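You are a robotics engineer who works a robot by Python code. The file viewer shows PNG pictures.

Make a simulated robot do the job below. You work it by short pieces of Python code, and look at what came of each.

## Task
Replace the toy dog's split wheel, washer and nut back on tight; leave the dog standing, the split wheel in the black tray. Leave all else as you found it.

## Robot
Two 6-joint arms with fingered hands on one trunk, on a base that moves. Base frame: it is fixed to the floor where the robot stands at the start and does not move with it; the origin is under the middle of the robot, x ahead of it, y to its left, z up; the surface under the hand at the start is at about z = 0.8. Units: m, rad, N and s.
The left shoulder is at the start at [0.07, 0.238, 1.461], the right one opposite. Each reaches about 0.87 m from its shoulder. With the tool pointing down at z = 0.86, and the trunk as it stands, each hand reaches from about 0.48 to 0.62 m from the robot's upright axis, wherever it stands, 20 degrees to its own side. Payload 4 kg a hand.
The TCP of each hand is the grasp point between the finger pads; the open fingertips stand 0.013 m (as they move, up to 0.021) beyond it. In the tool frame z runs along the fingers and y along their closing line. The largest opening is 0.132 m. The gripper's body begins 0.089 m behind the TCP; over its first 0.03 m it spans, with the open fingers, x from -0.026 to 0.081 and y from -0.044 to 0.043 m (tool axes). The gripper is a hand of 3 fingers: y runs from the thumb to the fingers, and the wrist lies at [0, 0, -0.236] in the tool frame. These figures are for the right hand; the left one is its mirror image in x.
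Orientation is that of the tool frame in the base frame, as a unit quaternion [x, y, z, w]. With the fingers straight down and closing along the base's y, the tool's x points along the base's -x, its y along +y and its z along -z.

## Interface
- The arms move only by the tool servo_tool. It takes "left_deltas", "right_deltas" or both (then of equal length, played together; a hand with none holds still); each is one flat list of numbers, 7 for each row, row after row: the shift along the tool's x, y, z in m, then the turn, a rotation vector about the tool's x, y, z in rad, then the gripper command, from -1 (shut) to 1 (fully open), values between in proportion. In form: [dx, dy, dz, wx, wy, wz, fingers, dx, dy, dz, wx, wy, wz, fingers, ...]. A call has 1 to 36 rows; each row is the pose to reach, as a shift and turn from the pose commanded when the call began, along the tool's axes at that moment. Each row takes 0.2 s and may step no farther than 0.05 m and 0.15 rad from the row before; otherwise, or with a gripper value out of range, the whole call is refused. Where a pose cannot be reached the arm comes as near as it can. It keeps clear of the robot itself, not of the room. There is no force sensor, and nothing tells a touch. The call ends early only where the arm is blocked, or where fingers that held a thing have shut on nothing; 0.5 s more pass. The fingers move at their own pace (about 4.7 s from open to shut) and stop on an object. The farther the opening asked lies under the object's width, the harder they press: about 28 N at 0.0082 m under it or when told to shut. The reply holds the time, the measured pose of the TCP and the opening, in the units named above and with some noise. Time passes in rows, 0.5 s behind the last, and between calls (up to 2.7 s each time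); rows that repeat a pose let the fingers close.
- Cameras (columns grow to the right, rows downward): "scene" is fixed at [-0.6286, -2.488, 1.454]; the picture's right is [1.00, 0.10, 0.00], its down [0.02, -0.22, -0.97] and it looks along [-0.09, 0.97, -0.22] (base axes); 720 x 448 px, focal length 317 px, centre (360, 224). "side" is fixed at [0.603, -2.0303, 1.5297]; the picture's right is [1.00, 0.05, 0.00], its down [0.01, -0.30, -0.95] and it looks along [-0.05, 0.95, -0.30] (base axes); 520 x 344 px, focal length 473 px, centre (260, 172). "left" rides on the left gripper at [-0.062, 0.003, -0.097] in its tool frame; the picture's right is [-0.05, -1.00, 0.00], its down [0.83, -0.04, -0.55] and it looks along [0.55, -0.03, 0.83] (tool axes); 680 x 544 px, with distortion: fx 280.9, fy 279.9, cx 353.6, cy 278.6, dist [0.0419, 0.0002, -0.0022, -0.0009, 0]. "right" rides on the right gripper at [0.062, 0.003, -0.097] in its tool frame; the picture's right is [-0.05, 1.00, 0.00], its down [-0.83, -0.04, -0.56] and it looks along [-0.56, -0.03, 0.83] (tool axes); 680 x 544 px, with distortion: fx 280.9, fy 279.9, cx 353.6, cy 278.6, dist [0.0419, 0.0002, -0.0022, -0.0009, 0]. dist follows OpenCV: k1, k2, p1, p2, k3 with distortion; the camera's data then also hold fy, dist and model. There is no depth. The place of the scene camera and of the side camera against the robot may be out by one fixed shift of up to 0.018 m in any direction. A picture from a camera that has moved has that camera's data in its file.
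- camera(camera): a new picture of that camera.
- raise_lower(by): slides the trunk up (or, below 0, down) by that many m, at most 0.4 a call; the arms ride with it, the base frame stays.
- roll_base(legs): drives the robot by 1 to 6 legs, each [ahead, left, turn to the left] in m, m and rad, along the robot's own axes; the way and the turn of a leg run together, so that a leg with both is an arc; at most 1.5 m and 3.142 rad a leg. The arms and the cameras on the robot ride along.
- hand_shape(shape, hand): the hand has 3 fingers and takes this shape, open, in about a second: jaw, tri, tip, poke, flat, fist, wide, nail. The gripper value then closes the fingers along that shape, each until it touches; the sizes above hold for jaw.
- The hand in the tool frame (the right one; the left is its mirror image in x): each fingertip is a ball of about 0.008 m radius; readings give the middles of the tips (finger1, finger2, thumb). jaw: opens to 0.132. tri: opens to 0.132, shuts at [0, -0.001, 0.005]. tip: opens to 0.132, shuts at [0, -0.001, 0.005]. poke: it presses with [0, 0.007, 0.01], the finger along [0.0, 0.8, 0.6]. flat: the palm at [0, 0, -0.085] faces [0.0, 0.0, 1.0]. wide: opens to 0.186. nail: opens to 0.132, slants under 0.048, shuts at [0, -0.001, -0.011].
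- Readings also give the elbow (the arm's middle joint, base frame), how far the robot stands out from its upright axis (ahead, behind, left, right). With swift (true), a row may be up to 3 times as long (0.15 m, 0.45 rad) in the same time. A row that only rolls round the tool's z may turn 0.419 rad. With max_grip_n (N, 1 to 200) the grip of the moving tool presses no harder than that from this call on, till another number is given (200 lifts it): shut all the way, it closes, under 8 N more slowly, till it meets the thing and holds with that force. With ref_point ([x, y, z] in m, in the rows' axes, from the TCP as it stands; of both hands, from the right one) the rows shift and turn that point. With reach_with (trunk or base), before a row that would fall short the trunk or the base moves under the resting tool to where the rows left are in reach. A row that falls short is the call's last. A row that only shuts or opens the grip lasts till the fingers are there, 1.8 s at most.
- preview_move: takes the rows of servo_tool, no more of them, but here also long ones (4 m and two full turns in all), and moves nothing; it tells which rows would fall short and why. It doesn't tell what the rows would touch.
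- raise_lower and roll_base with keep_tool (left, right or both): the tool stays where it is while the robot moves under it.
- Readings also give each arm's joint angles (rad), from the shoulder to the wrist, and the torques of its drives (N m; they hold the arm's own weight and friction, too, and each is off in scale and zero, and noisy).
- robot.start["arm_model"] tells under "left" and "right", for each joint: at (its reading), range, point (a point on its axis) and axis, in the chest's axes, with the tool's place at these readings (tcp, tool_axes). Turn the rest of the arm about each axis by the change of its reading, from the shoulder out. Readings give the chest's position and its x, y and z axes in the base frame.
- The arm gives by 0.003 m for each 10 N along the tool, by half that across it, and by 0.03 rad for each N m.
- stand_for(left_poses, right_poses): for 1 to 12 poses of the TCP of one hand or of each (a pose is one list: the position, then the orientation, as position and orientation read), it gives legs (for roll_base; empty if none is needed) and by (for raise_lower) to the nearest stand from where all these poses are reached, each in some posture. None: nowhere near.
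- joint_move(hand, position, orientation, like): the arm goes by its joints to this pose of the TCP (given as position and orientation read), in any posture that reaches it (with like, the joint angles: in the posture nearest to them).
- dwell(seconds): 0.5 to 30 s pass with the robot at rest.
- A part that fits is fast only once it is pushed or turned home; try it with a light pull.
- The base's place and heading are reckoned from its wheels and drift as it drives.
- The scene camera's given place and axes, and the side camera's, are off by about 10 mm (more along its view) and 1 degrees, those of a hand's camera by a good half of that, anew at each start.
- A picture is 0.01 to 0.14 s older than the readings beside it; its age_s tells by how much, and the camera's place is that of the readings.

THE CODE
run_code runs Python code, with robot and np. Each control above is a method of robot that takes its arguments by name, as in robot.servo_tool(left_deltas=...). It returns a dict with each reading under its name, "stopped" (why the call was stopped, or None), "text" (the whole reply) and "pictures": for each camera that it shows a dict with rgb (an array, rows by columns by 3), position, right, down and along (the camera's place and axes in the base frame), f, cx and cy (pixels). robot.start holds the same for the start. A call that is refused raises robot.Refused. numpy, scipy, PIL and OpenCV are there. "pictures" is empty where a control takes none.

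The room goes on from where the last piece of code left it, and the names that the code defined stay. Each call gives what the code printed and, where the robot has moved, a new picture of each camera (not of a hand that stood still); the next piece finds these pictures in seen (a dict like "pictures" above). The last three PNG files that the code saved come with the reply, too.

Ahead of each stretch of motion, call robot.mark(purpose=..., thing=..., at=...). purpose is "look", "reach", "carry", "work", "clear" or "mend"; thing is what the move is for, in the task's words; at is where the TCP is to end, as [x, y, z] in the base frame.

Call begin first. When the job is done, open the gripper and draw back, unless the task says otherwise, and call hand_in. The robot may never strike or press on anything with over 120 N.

Request:
begin()

```text
The code runs in /workdir/runs/start0.
clock: 0.0
left_position: [0.5444, 0.2363, 0.9748]
left_orientation: [0.001, 1.0, 0.001, -0.001]
left_opening: 0.1318
left_shape: jaw
left_fingertips: [[-0.0117, 0.0743, 0.0054], [0.0115, 0.0739, 0.0052], [-0.0001, -0.0747, 0.0039]]
left_joint angles: [0.415, 0.0, 0.0, 1.344, 0.0, -1.758, 1.571]
left_joint torques: [14.15, -1.74, 0.14, 6.37, -0.06, -0.09, -0.03]
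left_elbow: [0.2254, 0.2402, 1.1801]
right_position: [0.3395, -0.4228, 1.0586]
right_orientation: [0.0, 1.0, 0.001, 0.0]
right_opening: 0.132
right_shape: jaw
right_fingertips: [[0.0124, 0.0735, 0.0057], [-0.0118, 0.0742, 0.0047], [-0.0002, -0.0749, 0.0031]]
right_joint angles: [-0.548, 1.548, 0.0, 2.11, 1.248, -1.117, -0.963]
right_joint torques: [5.09, 9.13, 0.28, 1.84, -0.07, -0.05, -0.07]
right_elbow: [0.0938, -0.5581, 1.4408]
trunk travel left (down, up): [-0.907, 0.033]
robot x, y, heading: [-0.0012, 0.0017, 0.001]
stands out: [0.632, 0.235, 0.32, 0.626]
chest position: [0.0033, -0.0016, 1.4655]
chest axes: [[1.0, 0.0, -0.0021], [0.0, 1.0, 0.001], [0.0021, -0.001, 1.0]]
at 0 s; pictures: scene, right, left, side
```

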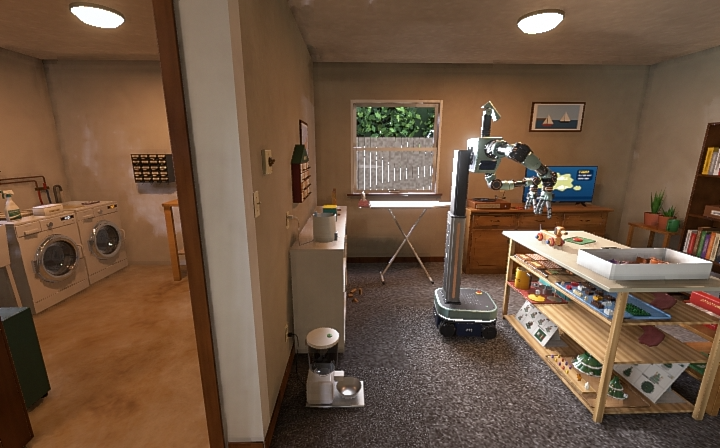

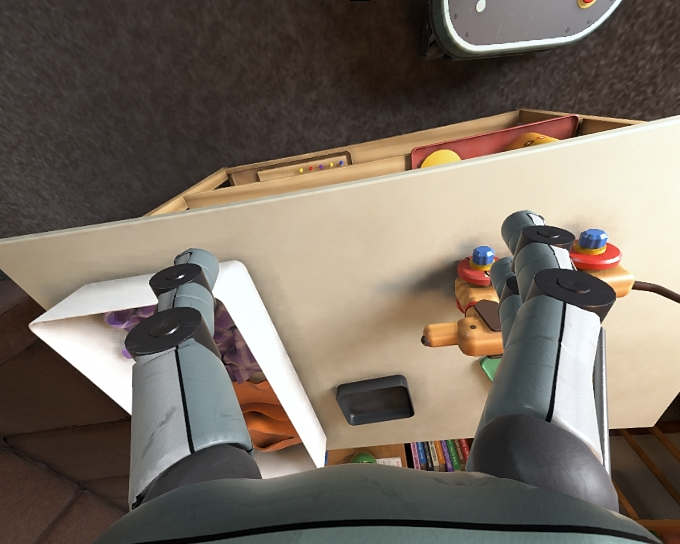

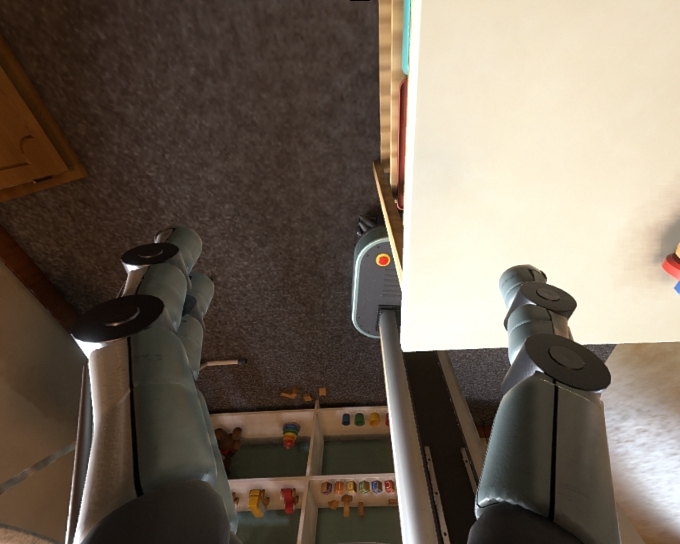

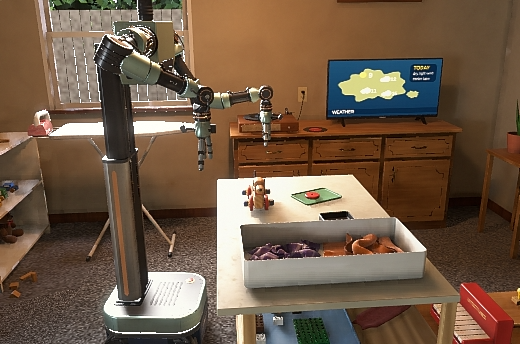

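```python
import cv2, json
from PIL import Image
s=robot.start
print(s.keys())
for k,p in s['pictures'].items():
    print(k,{a:b for a,b in p.items() if a!='rgb'})
print(s['arm_model'])
def crop(p,x0,y0,x1,y1,k,name):
    im=Image.fromarray(p['rgb'] if isinstance(p,dict) else p).crop((x0,y0,x1,y1)).resize((int((x1-x0)*k),int((y1-y0)*k)),Image.BICUBIC); im.save(name)
P=s['pictures']
crop(P['side'],210,160,380,250,6,'a.png')
crop(P['right'],400,200,680,440,4,'b.png')
crop(P['scene'],500,200,640,290,7,'c.png')
```

```text
dict_keys(['stopped', 'text', 'clock', 'left_position', 'left_orientation', 'left_opening', 'left_shape', 'left_fingertips', 'left_joint angles', 'left_joint torques', 'left_elbow', 'right_position', 'right_orientation', 'right_opening', 'right_shape', 'right_fingertips', 'right_joint angles', 'right_joint torques', 'right_elbow', 'trunk travel left (down, up)', 'robot x, y, heading', 'stands out', 'chest position', 'chest axes', 'pictures', 'arm_model'])
scene {'position': array([-0.6286, -2.488 ,  1.454 ]), 'right': array([0.9954, 0.0953, 0.    ]), 'down': array([ 0.0214, -0.2232, -0.9745]), 'along': array([-0.0929,  0.9701, -0.2242]), 'f': 316.6, 'cx': 360.0, 'cy': 224.0, 'age_s': 0.072}
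right {'position': array([ 0.2776, -0.4203,  1.1565]), 'right': array([ 5.220e-02,  9.986e-01, -5.000e-04]), 'down': array([ 0.8316, -0.0431,  0.5538]), 'along': array([ 0.553 , -0.0293, -0.8327]), 'f': 280.9, 'cx': 353.6, 'cy': 278.6, 'fy': 279.9, 'dist': array([ 0.0419,  0.0002, -0.0022, -0.0009,  0.    ]), 'model': 'radial', 'age_s': 0.042}
left {'position': array([0.606 , 0.2404, 1.0739]), 'right': array([ 0.0542, -0.9986, -0.0018]), 'down': array([-0.8301, -0.0461,  0.5557]), 'along': array([-0.555 , -0.0287, -0.8314]), 'f': 280.9, 'cx': 353.6, 'cy': 278.6, 'fy': 279.9, 'dist': array([ 0.0419,  0.0002, -0.0022, -0.0009,  0.    ]), 'model': 'radial', 'age_s': 0.02}
side {'position': array([ 0.603 , -2.0303,  1.5297]), 'right': array([0.9988, 0.049 , 0.    ]), 'down': array([ 0.0149, -0.3031, -0.9528]), 'along': array([-0.0467,  0.9517, -0.3035]), 'f': 472.6, 'cx': 260.0, 'cy': 172.0, 'age_s': 0.104}
{'left': {'at': [0.41504, 0.00017, 0.0, 1.34373, 0.00017, -1.75772, 1.57062], 'range': [[-1.15192, 2.96706], [-0.40143, 2.56563], [0.0, 0.0], [0.03491, 2.51327], [-2.86234, 2.86234], [-2.00713, 2.00713], [-3.00197, 3.00197]], 'point': [[0.0669, 0.1693, -0.0036], [0.0669, 0.2391, -0.0037], [0.1058, 0.2391, -0.0916], [0.2241, 0.2389, -0.2846], [0.3289, 0.2389, -0.2949], [0.5395, 0.239, -0.2544], [0.5397, 0.2389, -0.3094]], 'axis': [[0.0, -1.0, 0.001], [0.9143, 0.0004, 0.4051], [0.0, 0.0, 0.0], [0.0001, -1.0, 0.0008], [-0.982, -0.0002, -0.1889], [0.0001, -1.0, 0.001], [-0.0031, 0.001, 1.0]], 'slides': [False, False, False, False, False, False, False], 'tcp': [0.5403, 0.2388, -0.4907], 'tool_axes': [[-1.0, 0.0, -0.0031], [0.0, 1.0, -0.001], [0.0031, -0.001, -1.0]]}, 'right': {'at': [-0.54786, 1.54776, 0.0, 2.11028, 1.24826, -1.11788, -0.9629], 'range': [[-1.15192, 2.96706], [-0.40143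, 2.56563], [0.0, 0.0], [0.03491, 2.51327], [-2.86234, 2.86234], [-2.00713, 2.00713], [-3.00197, 3.00197]], 'point': [[0.0669, -0.1664, -0.0033], [0.0669, -0.2362, -0.0032], [0.0657, -0.3323, -0.005], [0.0886, -0.5567, -0.0247], [0.1761, -0.5306, -0.0772], [0.3347, -0.4205, -0.1706], [0.3349, -0.4206, -0.2256]], 'axis': [[0.0, -1.0, 0.001], [-0.8548, 0.0005, 0.519], [0.0, 0.0, 0.0], [0.5189, -0.0223, 0.8545], [0.7395, 0.5131, -0.4357], [0.5711, -0.8209, 0.0027], [0.0033, -0.001, -1.0]], 'slides': [False, False, False, False, False, False, False], 'tcp': [0.3355, -0.4207, -0.407], 'tool_axes': [[-1.0, 0.0001, -0.0033], [0.0001, 1.0, -0.001], [0.0033, -0.001, -1.0]]}}
at 0 s; pictures: a.png, b.png, c.png
```

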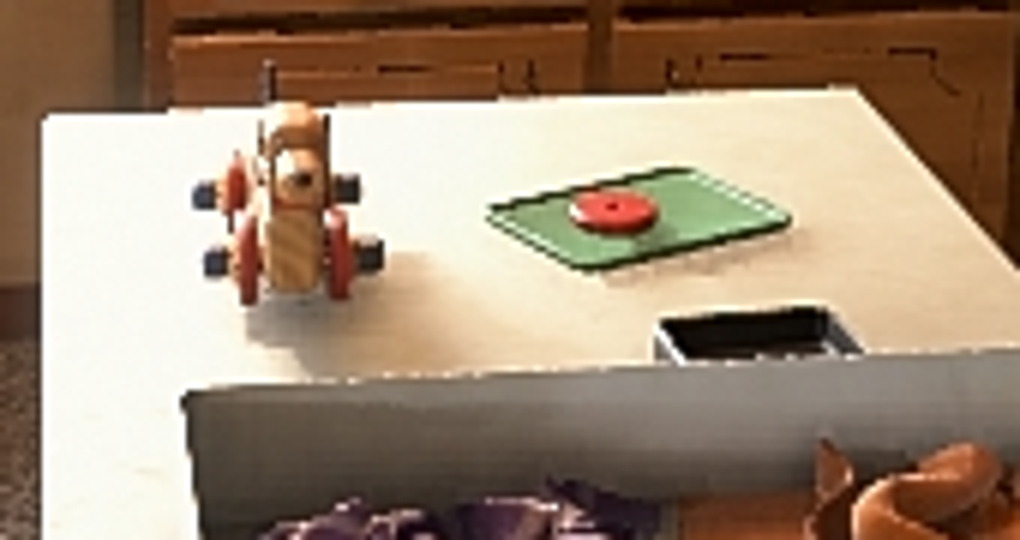

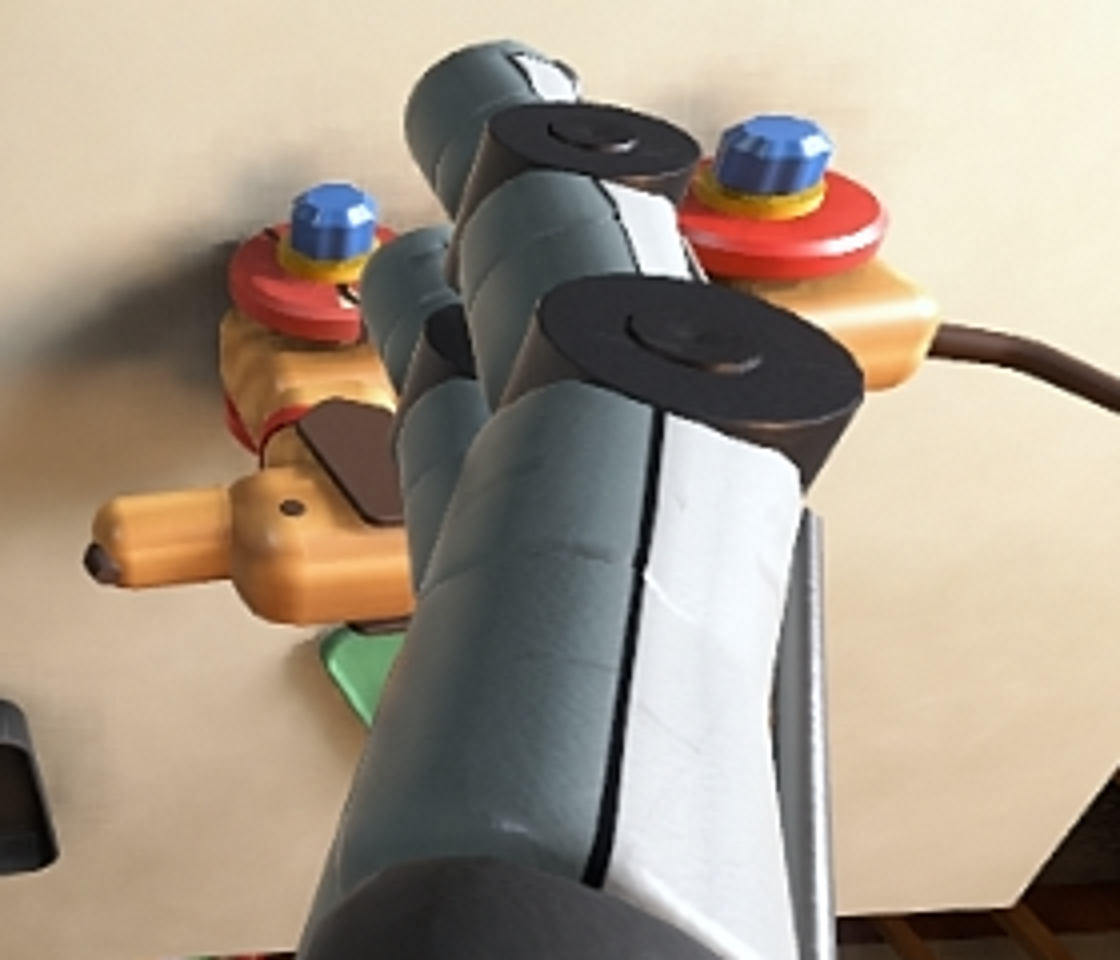

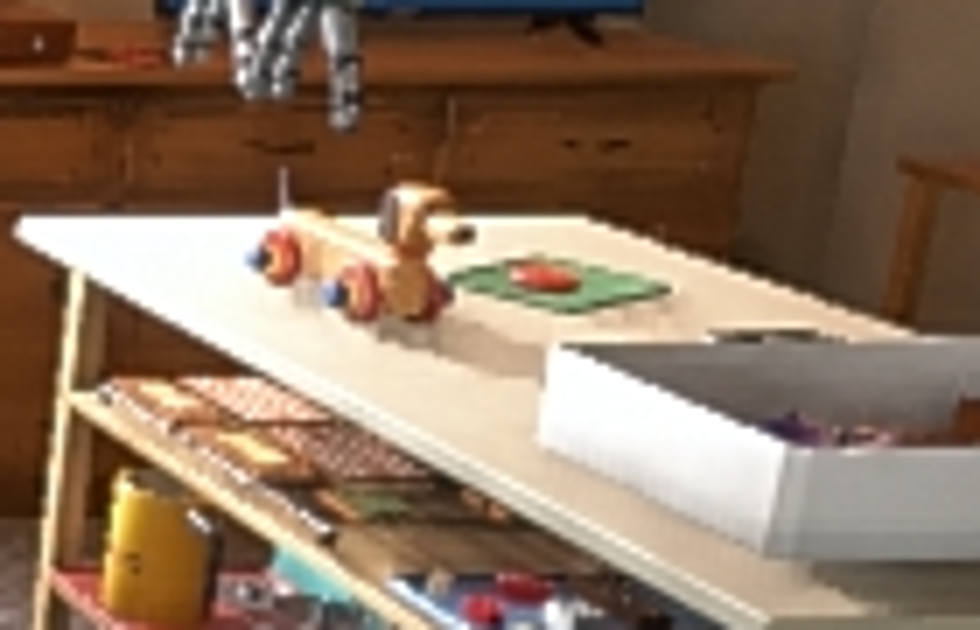

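```python
from scipy.spatial.transform import Rotation as Rot
def ray(p,u,v):
    if 'dist' in p:
        K=np.array([[p['f'],0,p['cx']],[0,p['fy'],p['cy']],[0,0,1]])
        x,y=cv2.undistortPoints(np.array([[[u,v]]],float),K,np.array(p['dist'],float))[0,0]
    else:
        x,y=(u-p['cx'])/p['f'],(v-p['cy'])/p['f']
    d=x*np.array(p['right'])+y*np.array(p['down'])+np.array(p['along'])
    return np.array(p['position']),d/np.linalg.norm(d)
def onz(p,u,v,z):
    o,d=ray(p,u,v); return o+d*(z-o[2])/d[2]
def onplane(p,u,v,pt,n):
    o,d=ray(p,u,v); return o+d*np.dot(np.array(pt)-o,n)/np.dot(d,n)
def proj(p,X):
    X=np.atleast_2d(X)-np.array(p['position'])
    c=np.stack([X@np.array(p['right']),X@np.array(p['down']),X@np.array(p['along'])],1)
    if 'dist' in p:
        K=np.array([[p['f'],0,p['cx']],[0,p['fy'],p['cy']],[0,0,1]])
        return cv2.projectPoints(c,np.zeros(3),np.zeros(3),K,np.array(p['dist'],float))[0].reshape(-1,2)
    return np.stack([p['cx']+p['f']*c[:,0]/c[:,2],p['cy']+p['f']*c[:,1]/c[:,2]],1)
def tri(obs):
    A=np.zeros((3,3));b=np.zeros(3)
    rs=[ray(*o) for o in obs]
    for o,d in rs:
        M=np.eye(3)-np.outer(d,d);A+=M;b+=M@o
    X=np.linalg.solve(A,b)
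    return X,[float(np.linalg.norm(np.cross(X-o,d))) for o,d in rs]
np.set_printoptions(precision=4,suppress=True)
def avgcam(c,n=6):
    ps=[robot.camera(camera=c)['pictures'][c] for i in range(n)]
    p=dict(ps[-1]); p['rgb']=np.clip(np.mean([q['rgb'].astype(float) for q in ps],0),0,255).astype(np.uint8)
    for k in ['position','right','down','along']: p[k]=np.mean([q[k] for q in ps],0)
    return p
R0=avgcam('right');S0=avgcam('side');C0=avgcam('scene');L0=avgcam('left')
crop(R0,440,230,520,320,12,'a.png')
crop(S0,230,165,300,225,14,'b.png')
crop(C0,525,215,580,255,18,'c.png')
print('front nut',tri([(R0,483.5,251),(S0,245,203.5),(C0,547.5,242)]))
print('rear nut',tri([(R0,594,234),(S0,243.5,192.5),(C0,536.5,237)]))
print('nose',tri([(R0,424,341),(S0,260,190),(C0,566.5,233.5)]))
print('spare',tri([(S0,312.3,194.5),(C0,577.5,239)]))
print(robot.camera(camera='side')['text'])
```

```text
front nut (array([ 0.4579, -0.2672,  0.8381]), [0.0031444937187923524, 0.004197900520719961, 0.005208436242500206])
rear nut (array([ 0.4404, -0.143 ,  0.8395]), [0.0018206790464689662, 0.004240561867841036, 0.0037533582038481303])
nose (array([ 0.5242, -0.3543,  0.9254]), [0.003155791410617862, 0.00370670628830116, 0.00559696296708809])
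spare (array([ 0.7323, -0.1332,  0.8303]), [0.002540274176304361, 0.002540274176304648])
taken
at 0 s; pictures: a.png, b.png, c.png
```

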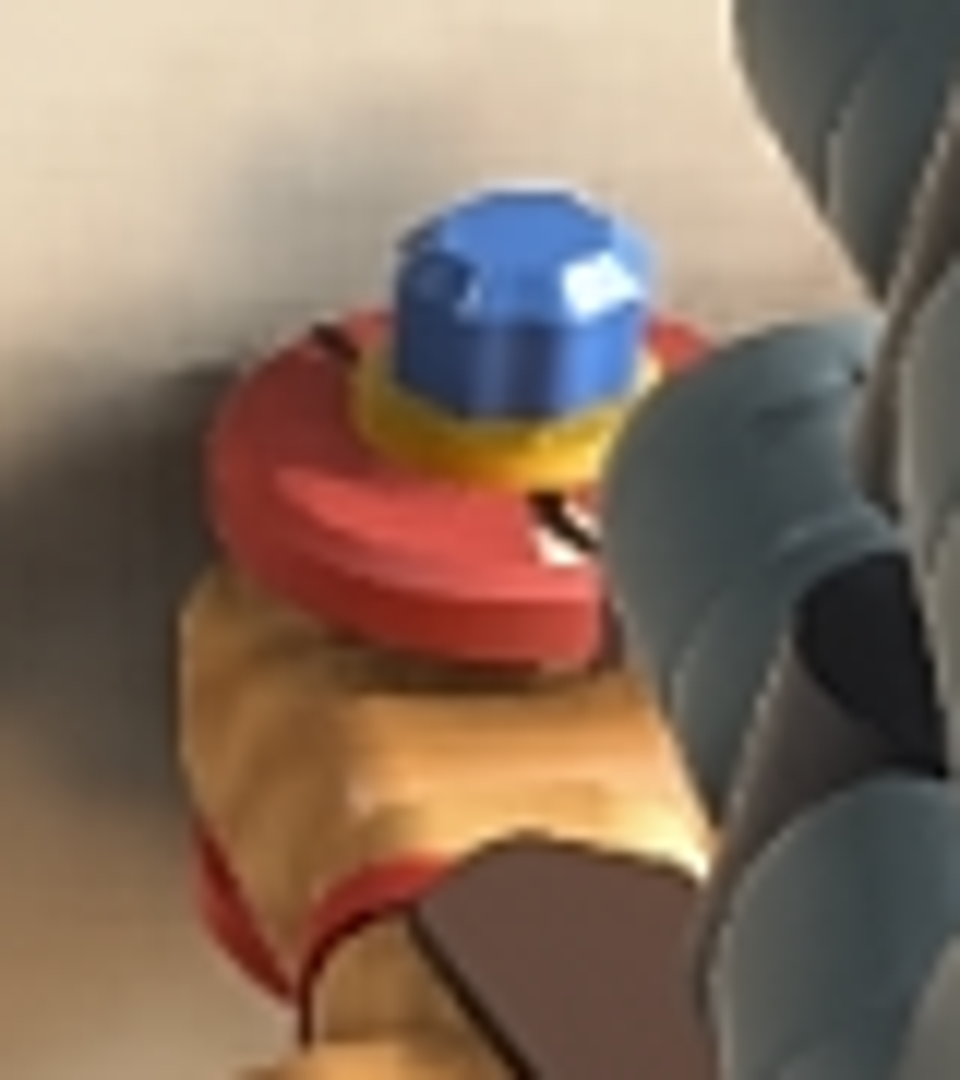

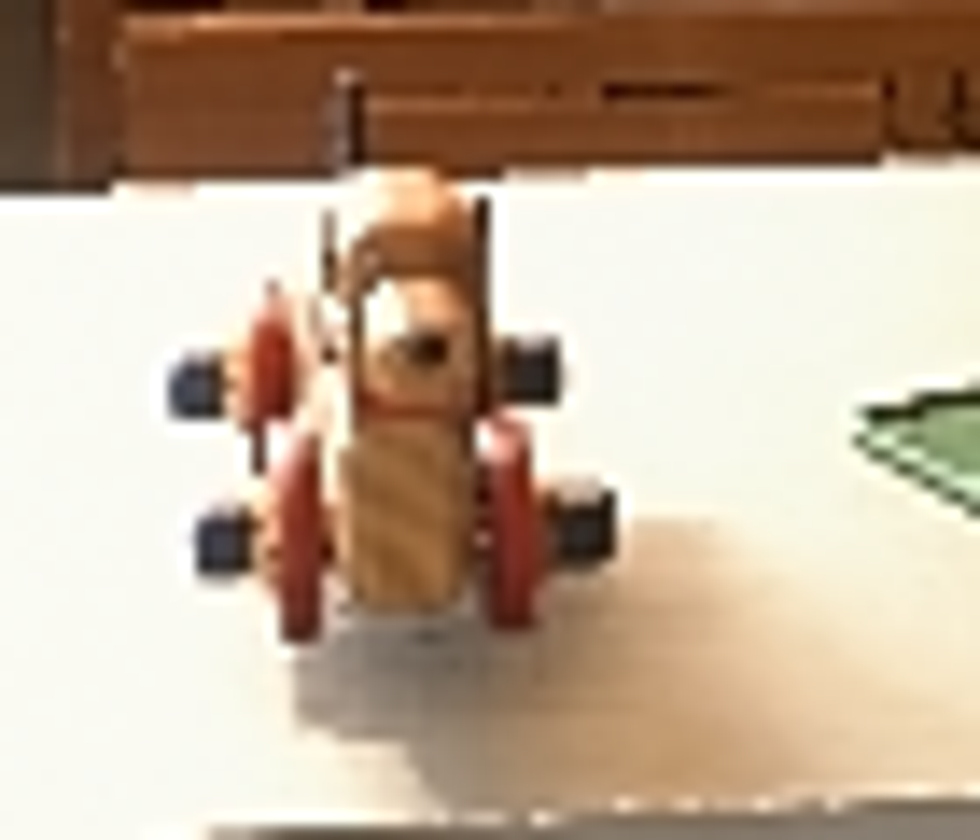

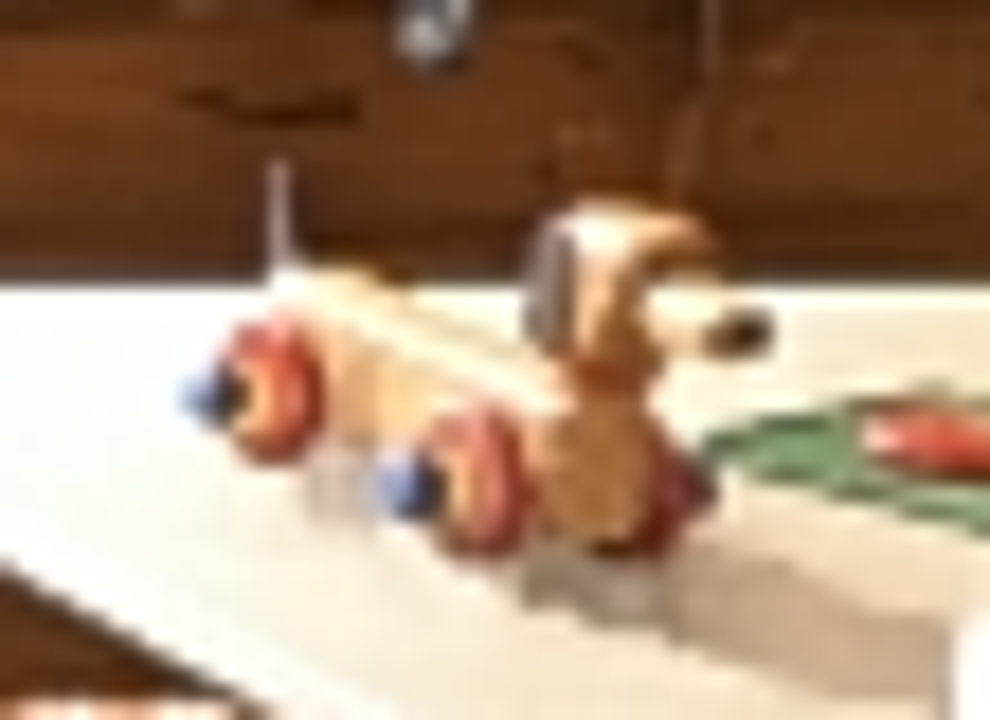

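```python
print('table corner far-left',tri([(S0,217.5,179.5),(C0,502.5,231),(L0,402,350)]))
print('table corner far-right',tri([(S0,352.5,175),(C0,583,231),(R0,654,425)]))
for z in (0.80,0.81):
    print(z,'edge',onz(R0,0,243,z),onz(R0,340,183,z),onz(R0,679,120,z))
    print('black tray',[onz(R0,u,v,z+0.025) for u,v in [(336,396),(408,385),(414,416),(350,425)]])
    print('black tray S',[onz(S0,u,v,z+0.025) for u,v in [(319.5,213),(348,211)]])
    print('green tray S',[onz(S0,u,v,z+0.008) for u,v in [(291,195),(325,188),(342,196),(308,205)]])
    print('spare', onz(S0,312.3,194.5,z+0.015))
print('base front',onz(R0,470,52,0.3),onz(R0,530,52,0.3),onz(L0,375,230,0.3))
print('leg',tri([(C0,598,420),(S0,247,343)]),onz(C0,598,420,0),onz(C0,504,320,0))
print('white box',[onz(R0,u,v,0.9) for u,v in [(30,324),(326,440)]],tri([(S0,240.5,225.5),(C0,578.5,249)]))
crop(S0,280,180,360,225,12,'a.png')
crop(S0,290,115,340,140,16,'b.png')
crop(C0,420,220,640,430,4.5,'c.png')
AM=robot.start['arm_model']
def fk(hand,q,full=False):
    m=AM[hand];R=np.eye(3);t=np.zeros(3);pts=[]
    for i in range(7):
        a=np.array(m['axis'][i]);p=np.array(m['point'][i])
        pts.append(R@p+t)
        if np.linalg.norm(a)<0.5: continue
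        Ri=Rot.from_rotvec(a/np.linalg.norm(a)*(q[i]-m['at'][i])).as_matrix()
        t=t+R@(p-Ri@p);R=R@Ri
    P=R@np.array(m['tcp'])+t;T=R@np.array(m['tool_axes']).T
    return (P,T,pts) if full else (P,T)
from scipy.optimize import least_squares
def ik(hand,P,T,chest,q0):
    m=AM[hand];idx=[0,1,3,4,5,6];rg=np.array(m['range'])[idx]
    def f(x):
        q=np.zeros(7);q[idx]=x;p,t=fk(hand,q)
        return np.r_[p+chest-P,0.3*Rot.from_matrix(t@T.T).as_rotvec()]
    r=least_squares(f,np.clip(np.array(q0)[idx],rg[:,0]+1e-3,rg[:,1]-1e-3),bounds=(rg[:,0],rg[:,1]))
    q=np.zeros(7);q[idx]=r.x
    return q,np.linalg.norm(r.fun)
```

```text
table corner far-left (array([0.297 , 0.1518, 0.7995]), [0.011581134170324156, 0.012264725039327263, 0.006175397863155814])
table corner far-right (array([0.9509, 0.2072, 0.805 ]), [0.0026306507671241576, 0.011738996504861512, 0.013058904719755578])
0.8 edge [ 0.4343 -0.8999  0.8   ] [ 0.3714 -0.4422  0.8   ] [ 0.3311 -0.0775  0.8   ]
black tray [array([ 0.7719, -0.4806,  0.825 ]), array([ 0.7445, -0.3422,  0.825 ]), array([ 0.8481, -0.3245,  0.825 ]), array([ 0.8757, -0.4593,  0.825 ])]
black tray S [array([ 0.7496, -0.3303,  0.825 ]), array([ 0.8621, -0.3045,  0.825 ])]
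green tray S [array([ 0.6433, -0.091 ,  0.808 ]), array([0.799 , 0.0078, 0.808 ]), array([ 0.8642, -0.0925,  0.808 ]), array([ 0.7118, -0.2057,  0.808 ])]
spare [ 0.7352 -0.099   0.815 ]
0.81 edge [ 0.4299 -0.8864  0.81  ] [ 0.3688 -0.4416  0.81  ] [ 0.3296 -0.0871  0.81  ]
black tray [array([ 0.757 , -0.4787,  0.835 ]), array([ 0.7304, -0.3445,  0.835 ]), array([ 0.8309, -0.3274,  0.835 ]), array([ 0.8577, -0.4581,  0.835 ])]
black tray S [array([ 0.7475, -0.3544,  0.835 ]), array([ 0.8584, -0.329 ,  0.835 ])]
green tray S [array([ 0.6428, -0.1178,  0.818 ]), array([ 0.7963, -0.0205,  0.818 ]), array([ 0.8606, -0.1194,  0.818 ]), array([ 0.7103, -0.231 ,  0.818 ])]
spare [ 0.7334 -0.1261  0.825 ]
base front [ 0.2267 -0.1463  0.3   ] [ 0.2373 -0.0088  0.3   ] [0.2664 0.1598 0.3   ]
leg (array([ 0.4633, -0.9041,  0.3436]), [0.25397952301782356, 0.2539795230178238]) [ 0.5463 -0.9003  0.    ] [0.3963 0.1581 0.    ]
white box [array([ 0.4931, -0.8084,  0.9   ]), array([ 0.7853, -0.4951,  0.9   ])] (array([ 0.4691, -0.6142,  0.8966]), [0.0031175437928032887, 0.003117543792803167])
at 0 s; pictures: a.png, b.png, c.png
```

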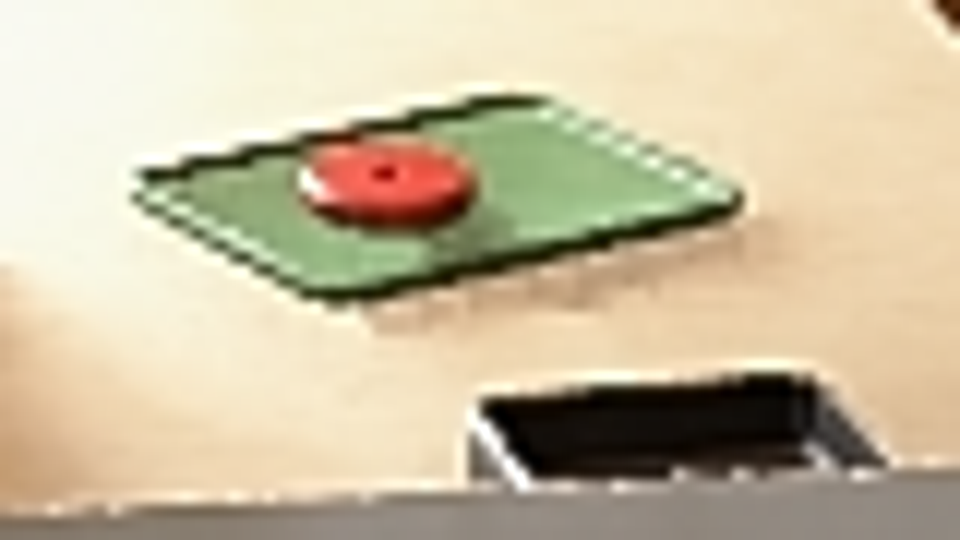

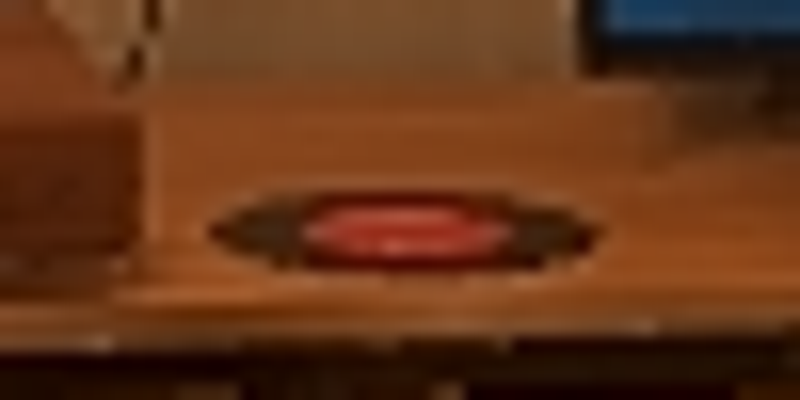

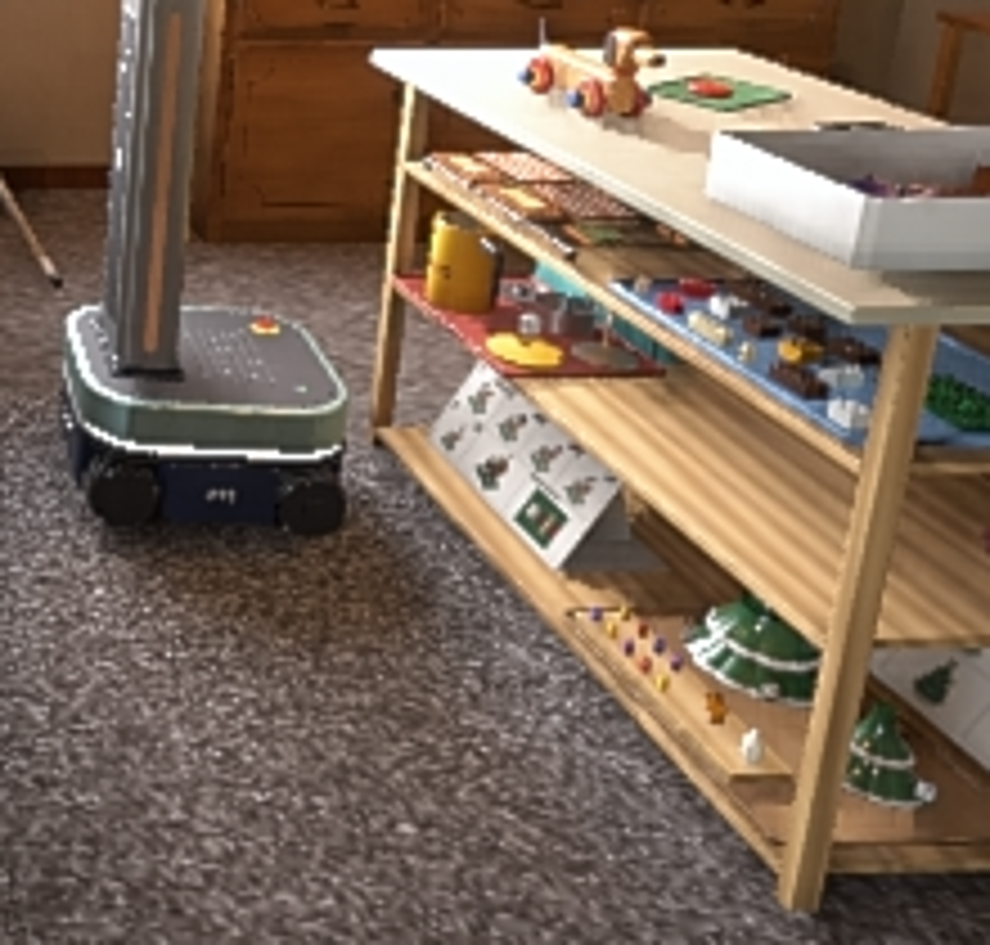

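```python
print('leg feet',onz(R0,521,110,0),onz(R0,222,169,0),onz(L0,374,161,0))
Tdown=np.diag([-1.,1,-1])
def Rz(a): return Rot.from_rotvec([0,0,a]).as_matrix()
def margin(hand,q):
    rg=np.array(AM[hand]['range']);m=np.minimum(q-rg[:,0],rg[:,1]-q);m[2]=9;m[6]=9
    return m.min(),int(m.argmin())
for lat in (-0.25,-0.15,-0.10,-0.05):
    print('lat',lat)
    for h in (-0.25,-0.30,-0.35,-0.40,-0.45,-0.5,-0.55):
        row=''
        for x in np.arange(0.35,0.71,0.05):
            q,e=ik('right',np.array([x,lat,h]),Tdown,np.zeros(3),[0.4,0,0,1.3,0,-1.7,-1.5])
            q2,e2=ik('right',np.array([x,lat,h]),Tdown,np.zeros(3),[0.4,0,0,1.3,0,-1.7,1.5])
            if e2<e-1e-4:q,e=q2,e2
            row+=(' %.2f:%.2f(%d)'%(x,*margin('right',q)) if e<1e-3 else ' %.2f:  --   '%x)
        print(h,row)
print(ik('right',np.array([0.55,-0.15,-0.45]),Tdown,np.zeros(3),[0.4,0,0,1.3,0,-1.7,-1.5]))
```

```text
leg feet [0.3757 0.1542 0.    ] [ 0.5096 -0.9428  0.    ] [0.398 0.158 0.   ]
lat -0.25
-0.25  0.35:  --    0.40:  --    0.45:  --    0.50:  --    0.55:  --    0.60:  --    0.65:  --    0.70:0.23(5)
-0.3  0.35:  --    0.40:  --    0.45:  --    0.50:  --    0.55:  --    0.60:  --    0.65:0.03(5) 0.70:0.34(3)
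-0.35  0.35:  --    0.40:  --    0.45:  --    0.50:  --    0.55:  --    0.60:  --    0.65:0.15(5) 0.70:  --   
-0.4  0.35:  --    0.40:  --    0.45:  --    0.50:  --    0.55:0.01(5) 0.60:0.12(5) 0.65:0.28(5) 0.70:  --   
-0.45  0.35:  --    0.40:  --    0.45:0.02(5) 0.50:0.07(5) 0.55:0.15(5) 0.60:0.26(5) 0.65:0.42(1) 0.70:  --   
-0.5  0.35:0.15(5) 0.40:0.15(5) 0.45:0.17(5) 0.50:0.22(5) 0.55:0.29(5) 0.60:0.41(5) 0.65:0.17(3) 0.70:  --   
-0.55  0.35:0.31(5) 0.40:0.31(5) 0.45:0.33(5) 0.50:0.37(5) 0.55:0.43(1) 0.60:0.43(1) 0.65:  --    0.70:  --   
lat -0.15
-0.25  0.35:  --    0.40:  --    0.45:  --    0.50:  --    0.55:  --    0.60:  --    0.65:  --    0.70:0.15(3)
-0.3  0.35:  --    0.40:  --    0.45:  --    0.50:  --    0.55:  --    0.60:  --    0.65:0.06(5) 0.70:  --   
-0.35  0.35:  --    0.40:  --    0.45:  --    0.50:  --    0.55:  --    0.60:0.02(5) 0.65:0.17(5) 0.70:  --   
-0.4  0.35:  --    0.40:  --    0.45:  --    0.50:  --    0.55:0.04(5) 0.60:0.14(5) 0.65:0.25(1) 0.70:  --   
-0.45  0.35:  --    0.40:0.01(1) 0.45:0.07(5) 0.50:0.10(5) 0.55:0.17(5) 0.60:0.23(1) 0.65:0.26(1) 0.70:  --   
-0.5  0.35:  --    0.40:0.07(1) 0.45:0.13(1) 0.50:0.17(1) 0.55:0.21(1) 0.60:0.24(1) 0.65:  --    0.70:  --   
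-0.55  0.35:0.06(1) 0.40:0.12(1) 0.45:0.16(1) 0.50:0.20(1) 0.55:0.23(1) 0.60:0.26(1) 0.65:  --    0.70:  --   
lat -0.1
-0.25  0.35:  --    0.40:  --    0.45:  --    0.50:  --    0.55:  --    0.60:  --    0.65:0.00(5) 0.70:  --   
-0.3  0.35:  --    0.40:  --    0.45:  --    0.50:  --    0.55:  --    0.60:  --    0.65:0.10(5) 0.70:  --   
-0.35  0.35:  --    0.40:  --    0.45:  --    0.50:  --    0.55:  --    0.60:0.05(5) 0.65:0.16(1) 0.70:  --   
-0.4  0.35:  --    0.40:  --    0.45:  --    0.50:  --    0.55:0.06(1) 0.60:0.12(1) 0.65:0.17(1) 0.70:  --   
-0.45  0.35:  --    0.40:  --    0.45:  --    0.50:0.02(1) 0.55:0.08(1) 0.60:0.14(1) 0.65:0.18(1) 0.70:  --   
-0.5  0.35:  --    0.40:  --    0.45:  --    0.50:0.05(1) 0.55:0.11(1) 0.60:0.16(1) 0.65:  --    0.70:  --   
-0.55  0.35:  --    0.40:  --    0.45:0.04(1) 0.50:0.09(1) 0.55:0.14(1) 0.60:0.18(1) 0.65:  --    0.70:  --   
lat -0.05
-0.25  0.35:  --    0.40:  --    0.45:  --    0.50:  --    0.55:  --    0.60:  --    0.65:0.07(1) 0.70:  --   
-0.3  0.35:  --    0.40:  --    0.45:  --    0.50:  --    0.55:  --    0.60:  --    0.65:0.07(1) 0.70:  --   
-0.35  0.35:  --    0.40:  --    0.45:  --    0.50:  --    0.55:  --    0.60:0.02(1) 0.65:0.08(1) 0.70:  --   
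-0.4  0.35:  --    0.40:  --    0.45:  --    0.50:  --    0.55:  --    0.60:0.03(1) 0.65:0.09(1) 0.70:  --   
-0.45  0.35:  --    0.40:  --    0.45:  --    0.50:  --    0.55:  --    0.60:0.05(1) 0.65:  --    0.70:  --   
-0.5  0.35:  --    0.40:  --    0.45:  --    0.50:  --    0.55:0.02(1) 0.60:0.08(1) 0.65:  --    0.70:  --   
-0.55  0.35:  --    0.40:  --    0.45:  --    0.50:  --    0.55:0.06(1) 0.60:  --    0.65:  --    0.70:  --   
(array([ 0.4786, -0.2073,  0.    ,  1.3498, -0.1892, -1.8349, -1.5237]), np.float64(1.3818220100568684e-08))
at 0 s; pictures: none, as the robot has not moved
```

```python
print('tail tip',tri([(S0,255,170.5),(C0,540.4,224)]))
print('head top',tri([(S0,258.5,177.5),(C0,560,226.3)]))
print('base wheels',onz(C0,447,336,0),onz(C0,490,338,0))
def Tleft_from_dog(fwd,up,al):
    # left tool axes for a dog frame; thumb on the dog's right side, hand leaning to the tail
    z=-up*np.cos(al)+fwd*np.sin(al); y=np.cross(up,fwd); x=np.cross(y,z)
    return np.stack([x,y,z],1)
def bestik(hand,P,T,seeds):
    b=None
    for s_ in seeds:
        q,e=ik(hand,P,T,np.zeros(3),s_)
        if e<1e-3: return q,margin(hand,q)
    return q,(-e,-1)
dogc=np.array([0.507,-0.197,0.85]);dh=0.135
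for st in [(0.117,-0.192,0.18),(0.121,-0.225,0.25),(0.115,-0.235,0.27)]:
    Rb=Rz(st[2]);b=np.array([st[0],st[1],1.4655])
    for al in (30,35):
        T=Rb.T@Tleft_from_dog(Rz(dh)@[0,-1,0],np.array([0,0,1.]),np.radians(al))
        out=[]
        for back,upz in ((0,0),(0.12,0),(0,0.04)):
            P=Rb.T@(dogc-b)-back*T[:,2]+[0,0,upz]
            q,m=bestik('left',P,T,[[0.2,-0.2,0,1.2,0,-1.5,1.5]]);out.append((round(m[0],3),m[1]))
        print(st,al,out,q)
    for cz in (1.28,1.30,1.32):
        b[2]=cz
        print('   ',cz,[bestik('right',Rb.T@(np.array(X)-b),Tdown,[[0.4,0,0,1.3,0,-1.7,-1.5]])[1] for X in [(0.735,-0.125,0.82),(0.735,-0.125,0.88),(0.795,-0.40,0.82),(0.795,-0.40,0.88)]])
res=[]
al=np.radians(35)
for x in (0.36,0.40,0.44):
  for lat in (-0.15,-0.175,-0.20):
    for zm in (0.89,0.91):
      for hd in (-5,-20,-35):
        f=Rz(np.radians(hd))@[1,0,0];u=Rz(np.radians(hd))@[0,1,0]
        T=Tleft_from_dog(f,u,al);ax=np.array([x,lat,zm]);P=ax-0.062*f+0.015*u
        ms=[bestik('left',P-[0,0,cz],T,[[0.2,-0.2,0,0.8,1.3,-1.3,0.5],[0.2,-0.2,0,0.8,-1.3,-1.3,0.5],[0.2,-0.2,0,0.8,-1.3,-1.3,2.5]]) for cz in (1.4655,1.30)]
        ms+=[bestik('right',ax+[0,0,dz-1.4655],Tdown,[[0.4,0,0,1.3,0,-1.7,-1.5]]) for dz in (0.10,)]
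        res.append((min(m[1][0] for m in ms),x,lat,zm,hd,[(round(m[1][0],2),m[1][1]) for m in ms],ms[0][0]))
res.sort(key=lambda r:-r[0])
for r in res[:10]:print(r)
```

```text
tail tip (array([ 0.4851, -0.0866,  0.9224]), [0.005951683091813255, 0.005951683091813174])
head top (array([ 0.5119, -0.3015,  0.9593]), [0.003129680482498067, 0.00312968048249814])
base wheels [-0.1476 -0.1436  0.    ] [ 0.1894 -0.1396  0.    ]
(0.117, -0.192, 0.18) 30 [(np.float64(-0.014), -1), (np.float64(-0.012), -1), (np.float64(-0.029), -1)] [ 0.0187 -0.4014  0.      1.3254  0.1791 -1.3944 -0.0692]
(0.117, -0.192, 0.18) 35 [(np.float64(0.004), 1), (np.float64(0.048), 1), (np.float64(-0.014), -1)] [-0.0057 -0.4014  0.      1.3465  0.239  -1.3876 -0.0911]
    1.28 [(np.float64(0.07553057996536605), 1), (np.float64(0.05064566245644153), 1), (np.float64(0.41555088196749446), 5), (np.float64(0.23183775839330312), 5)]
    1.3 [(np.float64(0.08533158434759058), 1), (np.float64(0.058285021990459984), 1), (np.float64(0.4890942088991319), 5), (np.float64(0.2886727079172198), 5)]
    1.32 [(np.float64(-0.0014672249885732118), -1), (np.float64(0.0665778381112927), 1), (np.float64(0.5423067426226036), 3), (np.float64(0.34950447640741067), 5)]
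(0.121, -0.225, 0.25) 30 [(np.float64(-0.008), -1), (np.float64(-0.005), -1), (np.float64(-0.024), -1)] [ 0.0275 -0.4014  0.      1.3271  0.1652 -1.4334 -0.1208]
(0.121, -0.225, 0.25) 35 [(np.float64(0.021), 1), (np.float64(0.077), 1), (np.float64(-0.009), -1)] [ 0.0064 -0.4014  0.      1.3456  0.2234 -1.431  -0.1381]
    1.28 [(np.float64(0.0894078319919761), 1), (np.float64(0.06565497891570471), 1), (np.float64(0.348479649644835), 5), (np.float64(0.17590786828899185), 5)]
    1.3 [(np.float64(0.09857997394207368), 1), (np.float64(0.07297336464337723), 1), (np.float64(0.41346483899004705), 5), (np.float64(0.23044019908901237), 5)]
    1.32 [(np.float64(0.10913648589642677), 1), (np.float64(0.08089761613199131), 1), (np.float64(0.4843068510316131), 5), (np.float64(0.28777549300971916), 5)]
(0.115, -0.235, 0.27) 30 [(np.float64(-0.005), -1), (np.float64(-0.001), -1), (np.float64(-0.021), -1)] [ 0.0552 -0.4014  0.      1.3001  0.1591 -1.4376 -0.1265]
(0.115, -0.235, 0.27) 35 [(np.float64(0.03), 1), (np.float64(0.089), 1), (np.float64(-0.005), -1)] [ 0.0342 -0.4014  0.      1.3193  0.2168 -1.4365 -0.143 ]
    1.28 [(np.float64(0.10343974634083253), 1), (np.float64(0.08082990651344629), 1), (np.float64(0.3566165773779295), 5), (np.float64(0.1831757929841753), 5)]
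    1.3 [(np.float64(0.11251250037343391), 1), (np.float64(0.0877478793552029), 1), (np.float64(0.42227597012410545), 5), (np.float64(0.2378765770028557), 5)]
    1.32 [(np.float64(-0.0028952472804068606), -1), (np.float64(0.09527585553943296), 1), (np.float64(0.4942336464175576), 5), (np.float64(0.29548485264839264), 5)]
(np.float64(0.04565040309531898), 0.44, -0.15, 0.89, -20, [(np.float64(0.15), 3), (np.float64(0.05), 1), (np.float64(0.1), 1)], array([ 0.3279, -0.1977,  0.    ,  0.1878,  1.7713, -1.2498,  0.4604]))
(np.float64(0.037430581004992414), 0.4, -0.175, 0.91, -35, [(np.float64(0.19), 1), (np.float64(0.04), 1), (np.float64(0.05), 5)], array([ 0.3146, -0.2074,  0.    ,  0.3323,  1.5016, -1.3741,  0.6557]))
(np.float64(0.027610546045603757), 0.36, -0.175, 0.89, -35, [(np.float64(0.19), 1), (np.float64(0.03), 1), (np.float64(0.09), 1)], array([ 0.2584, -0.2067,  0.    ,  0.302 ,  1.508 , -1.3727,  0.5685]))
(np.float64(0.019338182033332374), 0.4, -0.15, 0.91, -35, [(np.float64(0.23), 1), (np.float64(0.1), 1), (np.float64(0.02), 1)], array([ 0.2473, -0.1705,  0.    ,  0.4687,  1.4925, -1.4181,  0.7239]))
(np.float64(0.01775785211746389), 0.44, -0.15, 0.91, -20, [(np.float64(0.19), 1), (np.float64(0.02), 1), (np.float64(0.08), 1)], array([ 0.11  , -0.2133,  0.    ,  0.6442,  1.6403, -1.2225,  0.7157]))
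(np.float64(0.011577453849418329), 0.4, -0.15, 0.89, -20, [(np.float64(0.19), 1), (np.float64(0.01), 1), (np.float64(0.04), 1)], array([ 0.0568, -0.211 ,  0.    ,  0.6052,  1.6644, -1.2384,  0.6202]))
(np.float64(8.127433842597398e-08), 0.36, -0.175, 0.91, -35, [(np.float64(0.18), 1), (np.float64(0.0), 1), (np.float64(0.06), 5)], array([ 0.0817, -0.2229,  0.    ,  0.6755,  1.4293, -1.3967,  0.7715]))
(np.float64(-0.004244636883659047), 0.36, -0.15, 0.89, -35, [(np.float64(0.23), 1), (np.float64(0.09), 1), (np.float64(-0.0), -1)], array([ 0.1829, -0.17  ,  0.    ,  0.4542,  1.495 , -1.4174,  0.6448]))
(np.float64(-0.005299310876002938), 0.44, -0.175, 0.89, -20, [(np.float64(-0.01), -1), (np.float64(-0.0), -1), (np.float64(0.12), 5)], array([ 0.3275, -0.2369,  0.    ,  0.1876,  1.7659, -1.2036,  0.452 ]))
(np.float64(-0.00540535114950113), 0.4, -0.15, 0.91, -20, [(np.float64(0.17), 1), (np.float64(-0.01), -1), (np.float64(0.02), 1)], array([-0.0431, -0.2266,  0.    ,  0.8245,  1.5954, -1.2336,  0.7491]))
at 0 s; pictures: none, as the robot has not moved
```

```python
v=Rz(-0.125)@np.array([0.122,-0.245,0])/0.9974
robot.mark(purpose='reach',thing='toy dog',at=[0.507,-0.197,0.853])
r=robot.roll_base(legs=[[float(v[0]),float(v[1]),0.25]])
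print(r['text']); last=r
```

```text
clock: 2.5
left_position: [0.5937, 0.117, 0.9755]
left_orientation: [-0.121, 0.993, 0.001, -0.001]
left_opening: 0.1318
left_shape: jaw
left_fingertips: [[-0.0117, 0.0743, 0.0054], [0.0115, 0.0739, 0.0052], [-0.0001, -0.0747, 0.0039]]
left_joint angles: [0.415, -0.002, 0.0, 1.342, -0.002, -1.758, 1.571]
left_joint torques: [13.41, -1.25, 0.24, 6.65, -0.03, -0.2, -0.05]
left_elbow: [0.2854, 0.0411, 1.1822]
right_position: [0.5526, -0.5731, 1.0601]
right_orientation: [-0.12, 0.993, 0.002, -0.002]
right_opening: 0.132
right_shape: jaw
right_fingertips: [[0.0124, 0.0735, 0.0057], [-0.0118, 0.0742, 0.0047], [-0.0002, -0.0749, 0.0031]]
right_joint angles: [-0.546, 1.548, 0.0, 2.108, 1.251, -1.119, -0.965]
right_joint torques: [4.7, 8.93, 0.45, 2.35, -0.14, -0.04, -0.04]
right_elbow: [0.3427, -0.761, 1.4422]
trunk travel left (down, up): [-0.907, 0.033]
robot x, y, heading: [0.1225, -0.2404, 0.242]
stands out: [0.633, 0.251, 0.319, 0.628]
chest position: [0.1242, -0.2441, 1.4649]
chest axes: [[0.9709, 0.2395, -0.0027], [-0.2395, 0.9709, 0.0023], [0.0032, -0.0016, 1.0]]
at 2 s; pictures: scene, right, left, side
```

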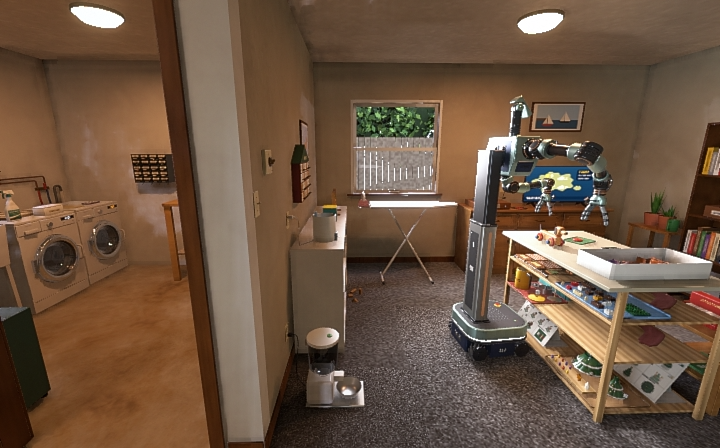

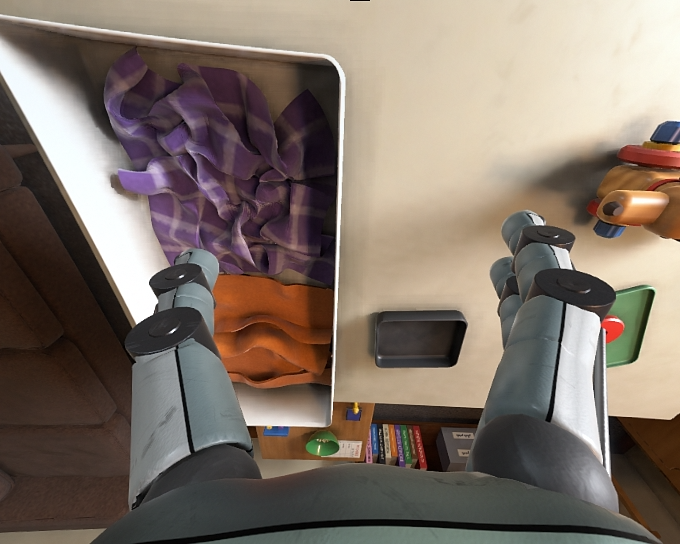

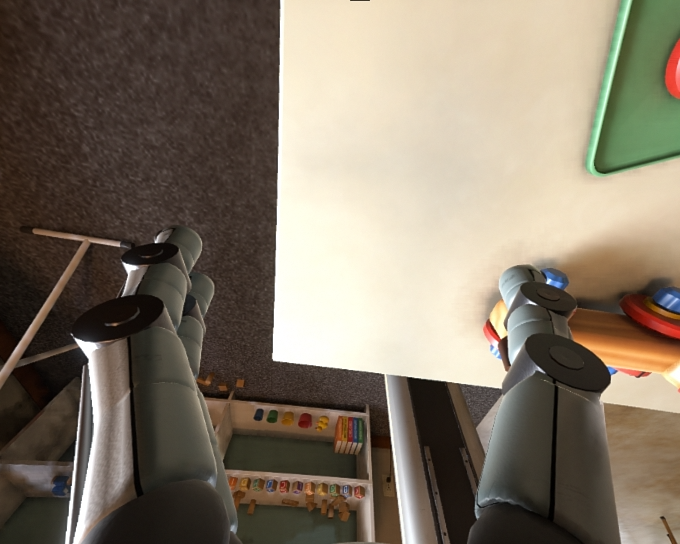

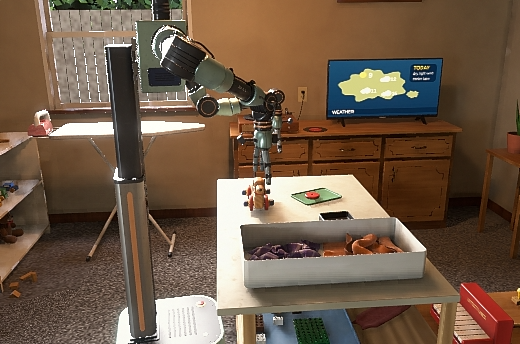

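```python
R1=avgcam('right');L1=avgcam('left')
print(robot.camera(camera='right').keys())
ps=[robot.camera(camera='right')['pictures']['right'] for i in range(5)]
print([p['position'] for p in ps],[p['along'] for p in ps])
crop(R1,560,100,680,260,6,'a.png');crop(L1,470,250,680,400,5,'b.png')
print('nose',tri([(R0,424,341),(R1,610,208)]))
print('tray corners',[tri([(R0,*a),(R1,*b)]) for a,b in [((336,396),(376,322)),((408,385),(467,321)),((414,416),(456,366)),((350,425),(375,367))]])
print('spare',tri([(R1,608.5,330),(S0,312.3,194.5),(C0,577.5,239)]))
def pose(r,h): return np.array(r[h+'_position'],float),Rot.from_quat(r[h+'_orientation']).as_matrix()
def camR(p): return np.stack([p['right'],p['down'],p['along']],1)
for h,pp in (('right',[(robot.start,R0),(last,R1)]),('left',[(robot.start,L0),(last,L1)])):
    for r_,p in pp:
        P_,T_=pose(r_,h);print(h,T_.T@(p['position']-P_),(T_.T@camR(p)).T.round(4).tolist())
```

```text
dict_keys(['stopped', 'text', 'taken', 'pictures'])
[array([ 0.4909, -0.5846,  1.1562]), array([ 0.4909, -0.5846,  1.1562]), array([ 0.4909, -0.5846,  1.1562]), array([ 0.4909, -0.5846,  1.1562]), array([ 0.4909, -0.5846,  1.1562])] [array([ 0.5426,  0.1052, -0.8333]), array([ 0.5426,  0.1052, -0.8333]), array([ 0.5426,  0.1052, -0.8333]), array([ 0.5426,  0.1052, -0.8333]), array([ 0.5426,  0.1052, -0.8333])]
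nose (array([ 0.5361, -0.348 ,  0.9119]), [0.00032704146114213205, 0.0003270414611422231])
tray corners [(array([ 0.801 , -0.4853,  0.8039]), [0.0016907933346879838, 0.0016907933346881673]), (array([ 0.7677, -0.3391,  0.8069]), [0.0016357146943944887, 0.001635714694394445]), (array([ 0.8677, -0.3211,  0.8138]), [0.0002188779140483696, 0.0002188779140483824]), (array([ 0.9106, -0.4619,  0.8051]), [0.0006417784830610428, 0.0006417784830610539])]
spare (array([ 0.7295, -0.1363,  0.8298]), [0.004509112203782329, 0.003280362676146509, 0.003735931409521636])
right [ 0.0619  0.0027 -0.0979] [[-0.0522, 0.9986, 0.0025], [-0.8316, -0.042, -0.5539], [-0.553, -0.031, 0.8326]]
right [ 0.063   0.004  -0.0959] [[-0.0506, 0.9988, 0.0032], [-0.8303, -0.0403, -0.5558], [-0.5549, -0.0308, 0.8312]]
left [-0.0614  0.0044 -0.0992] [[-0.0562, -0.9985, -0.0003], [0.8311, -0.0467, -0.5541], [0.5533, -0.0315, 0.8324]]
left [-0.0616  0.003  -0.0973] [[-0.0508, -0.9987, 0.0023], [0.8303, -0.0434, -0.5558], [0.555, -0.0263, 0.8314]]
at 2 s; pictures: a.png, b.png
```

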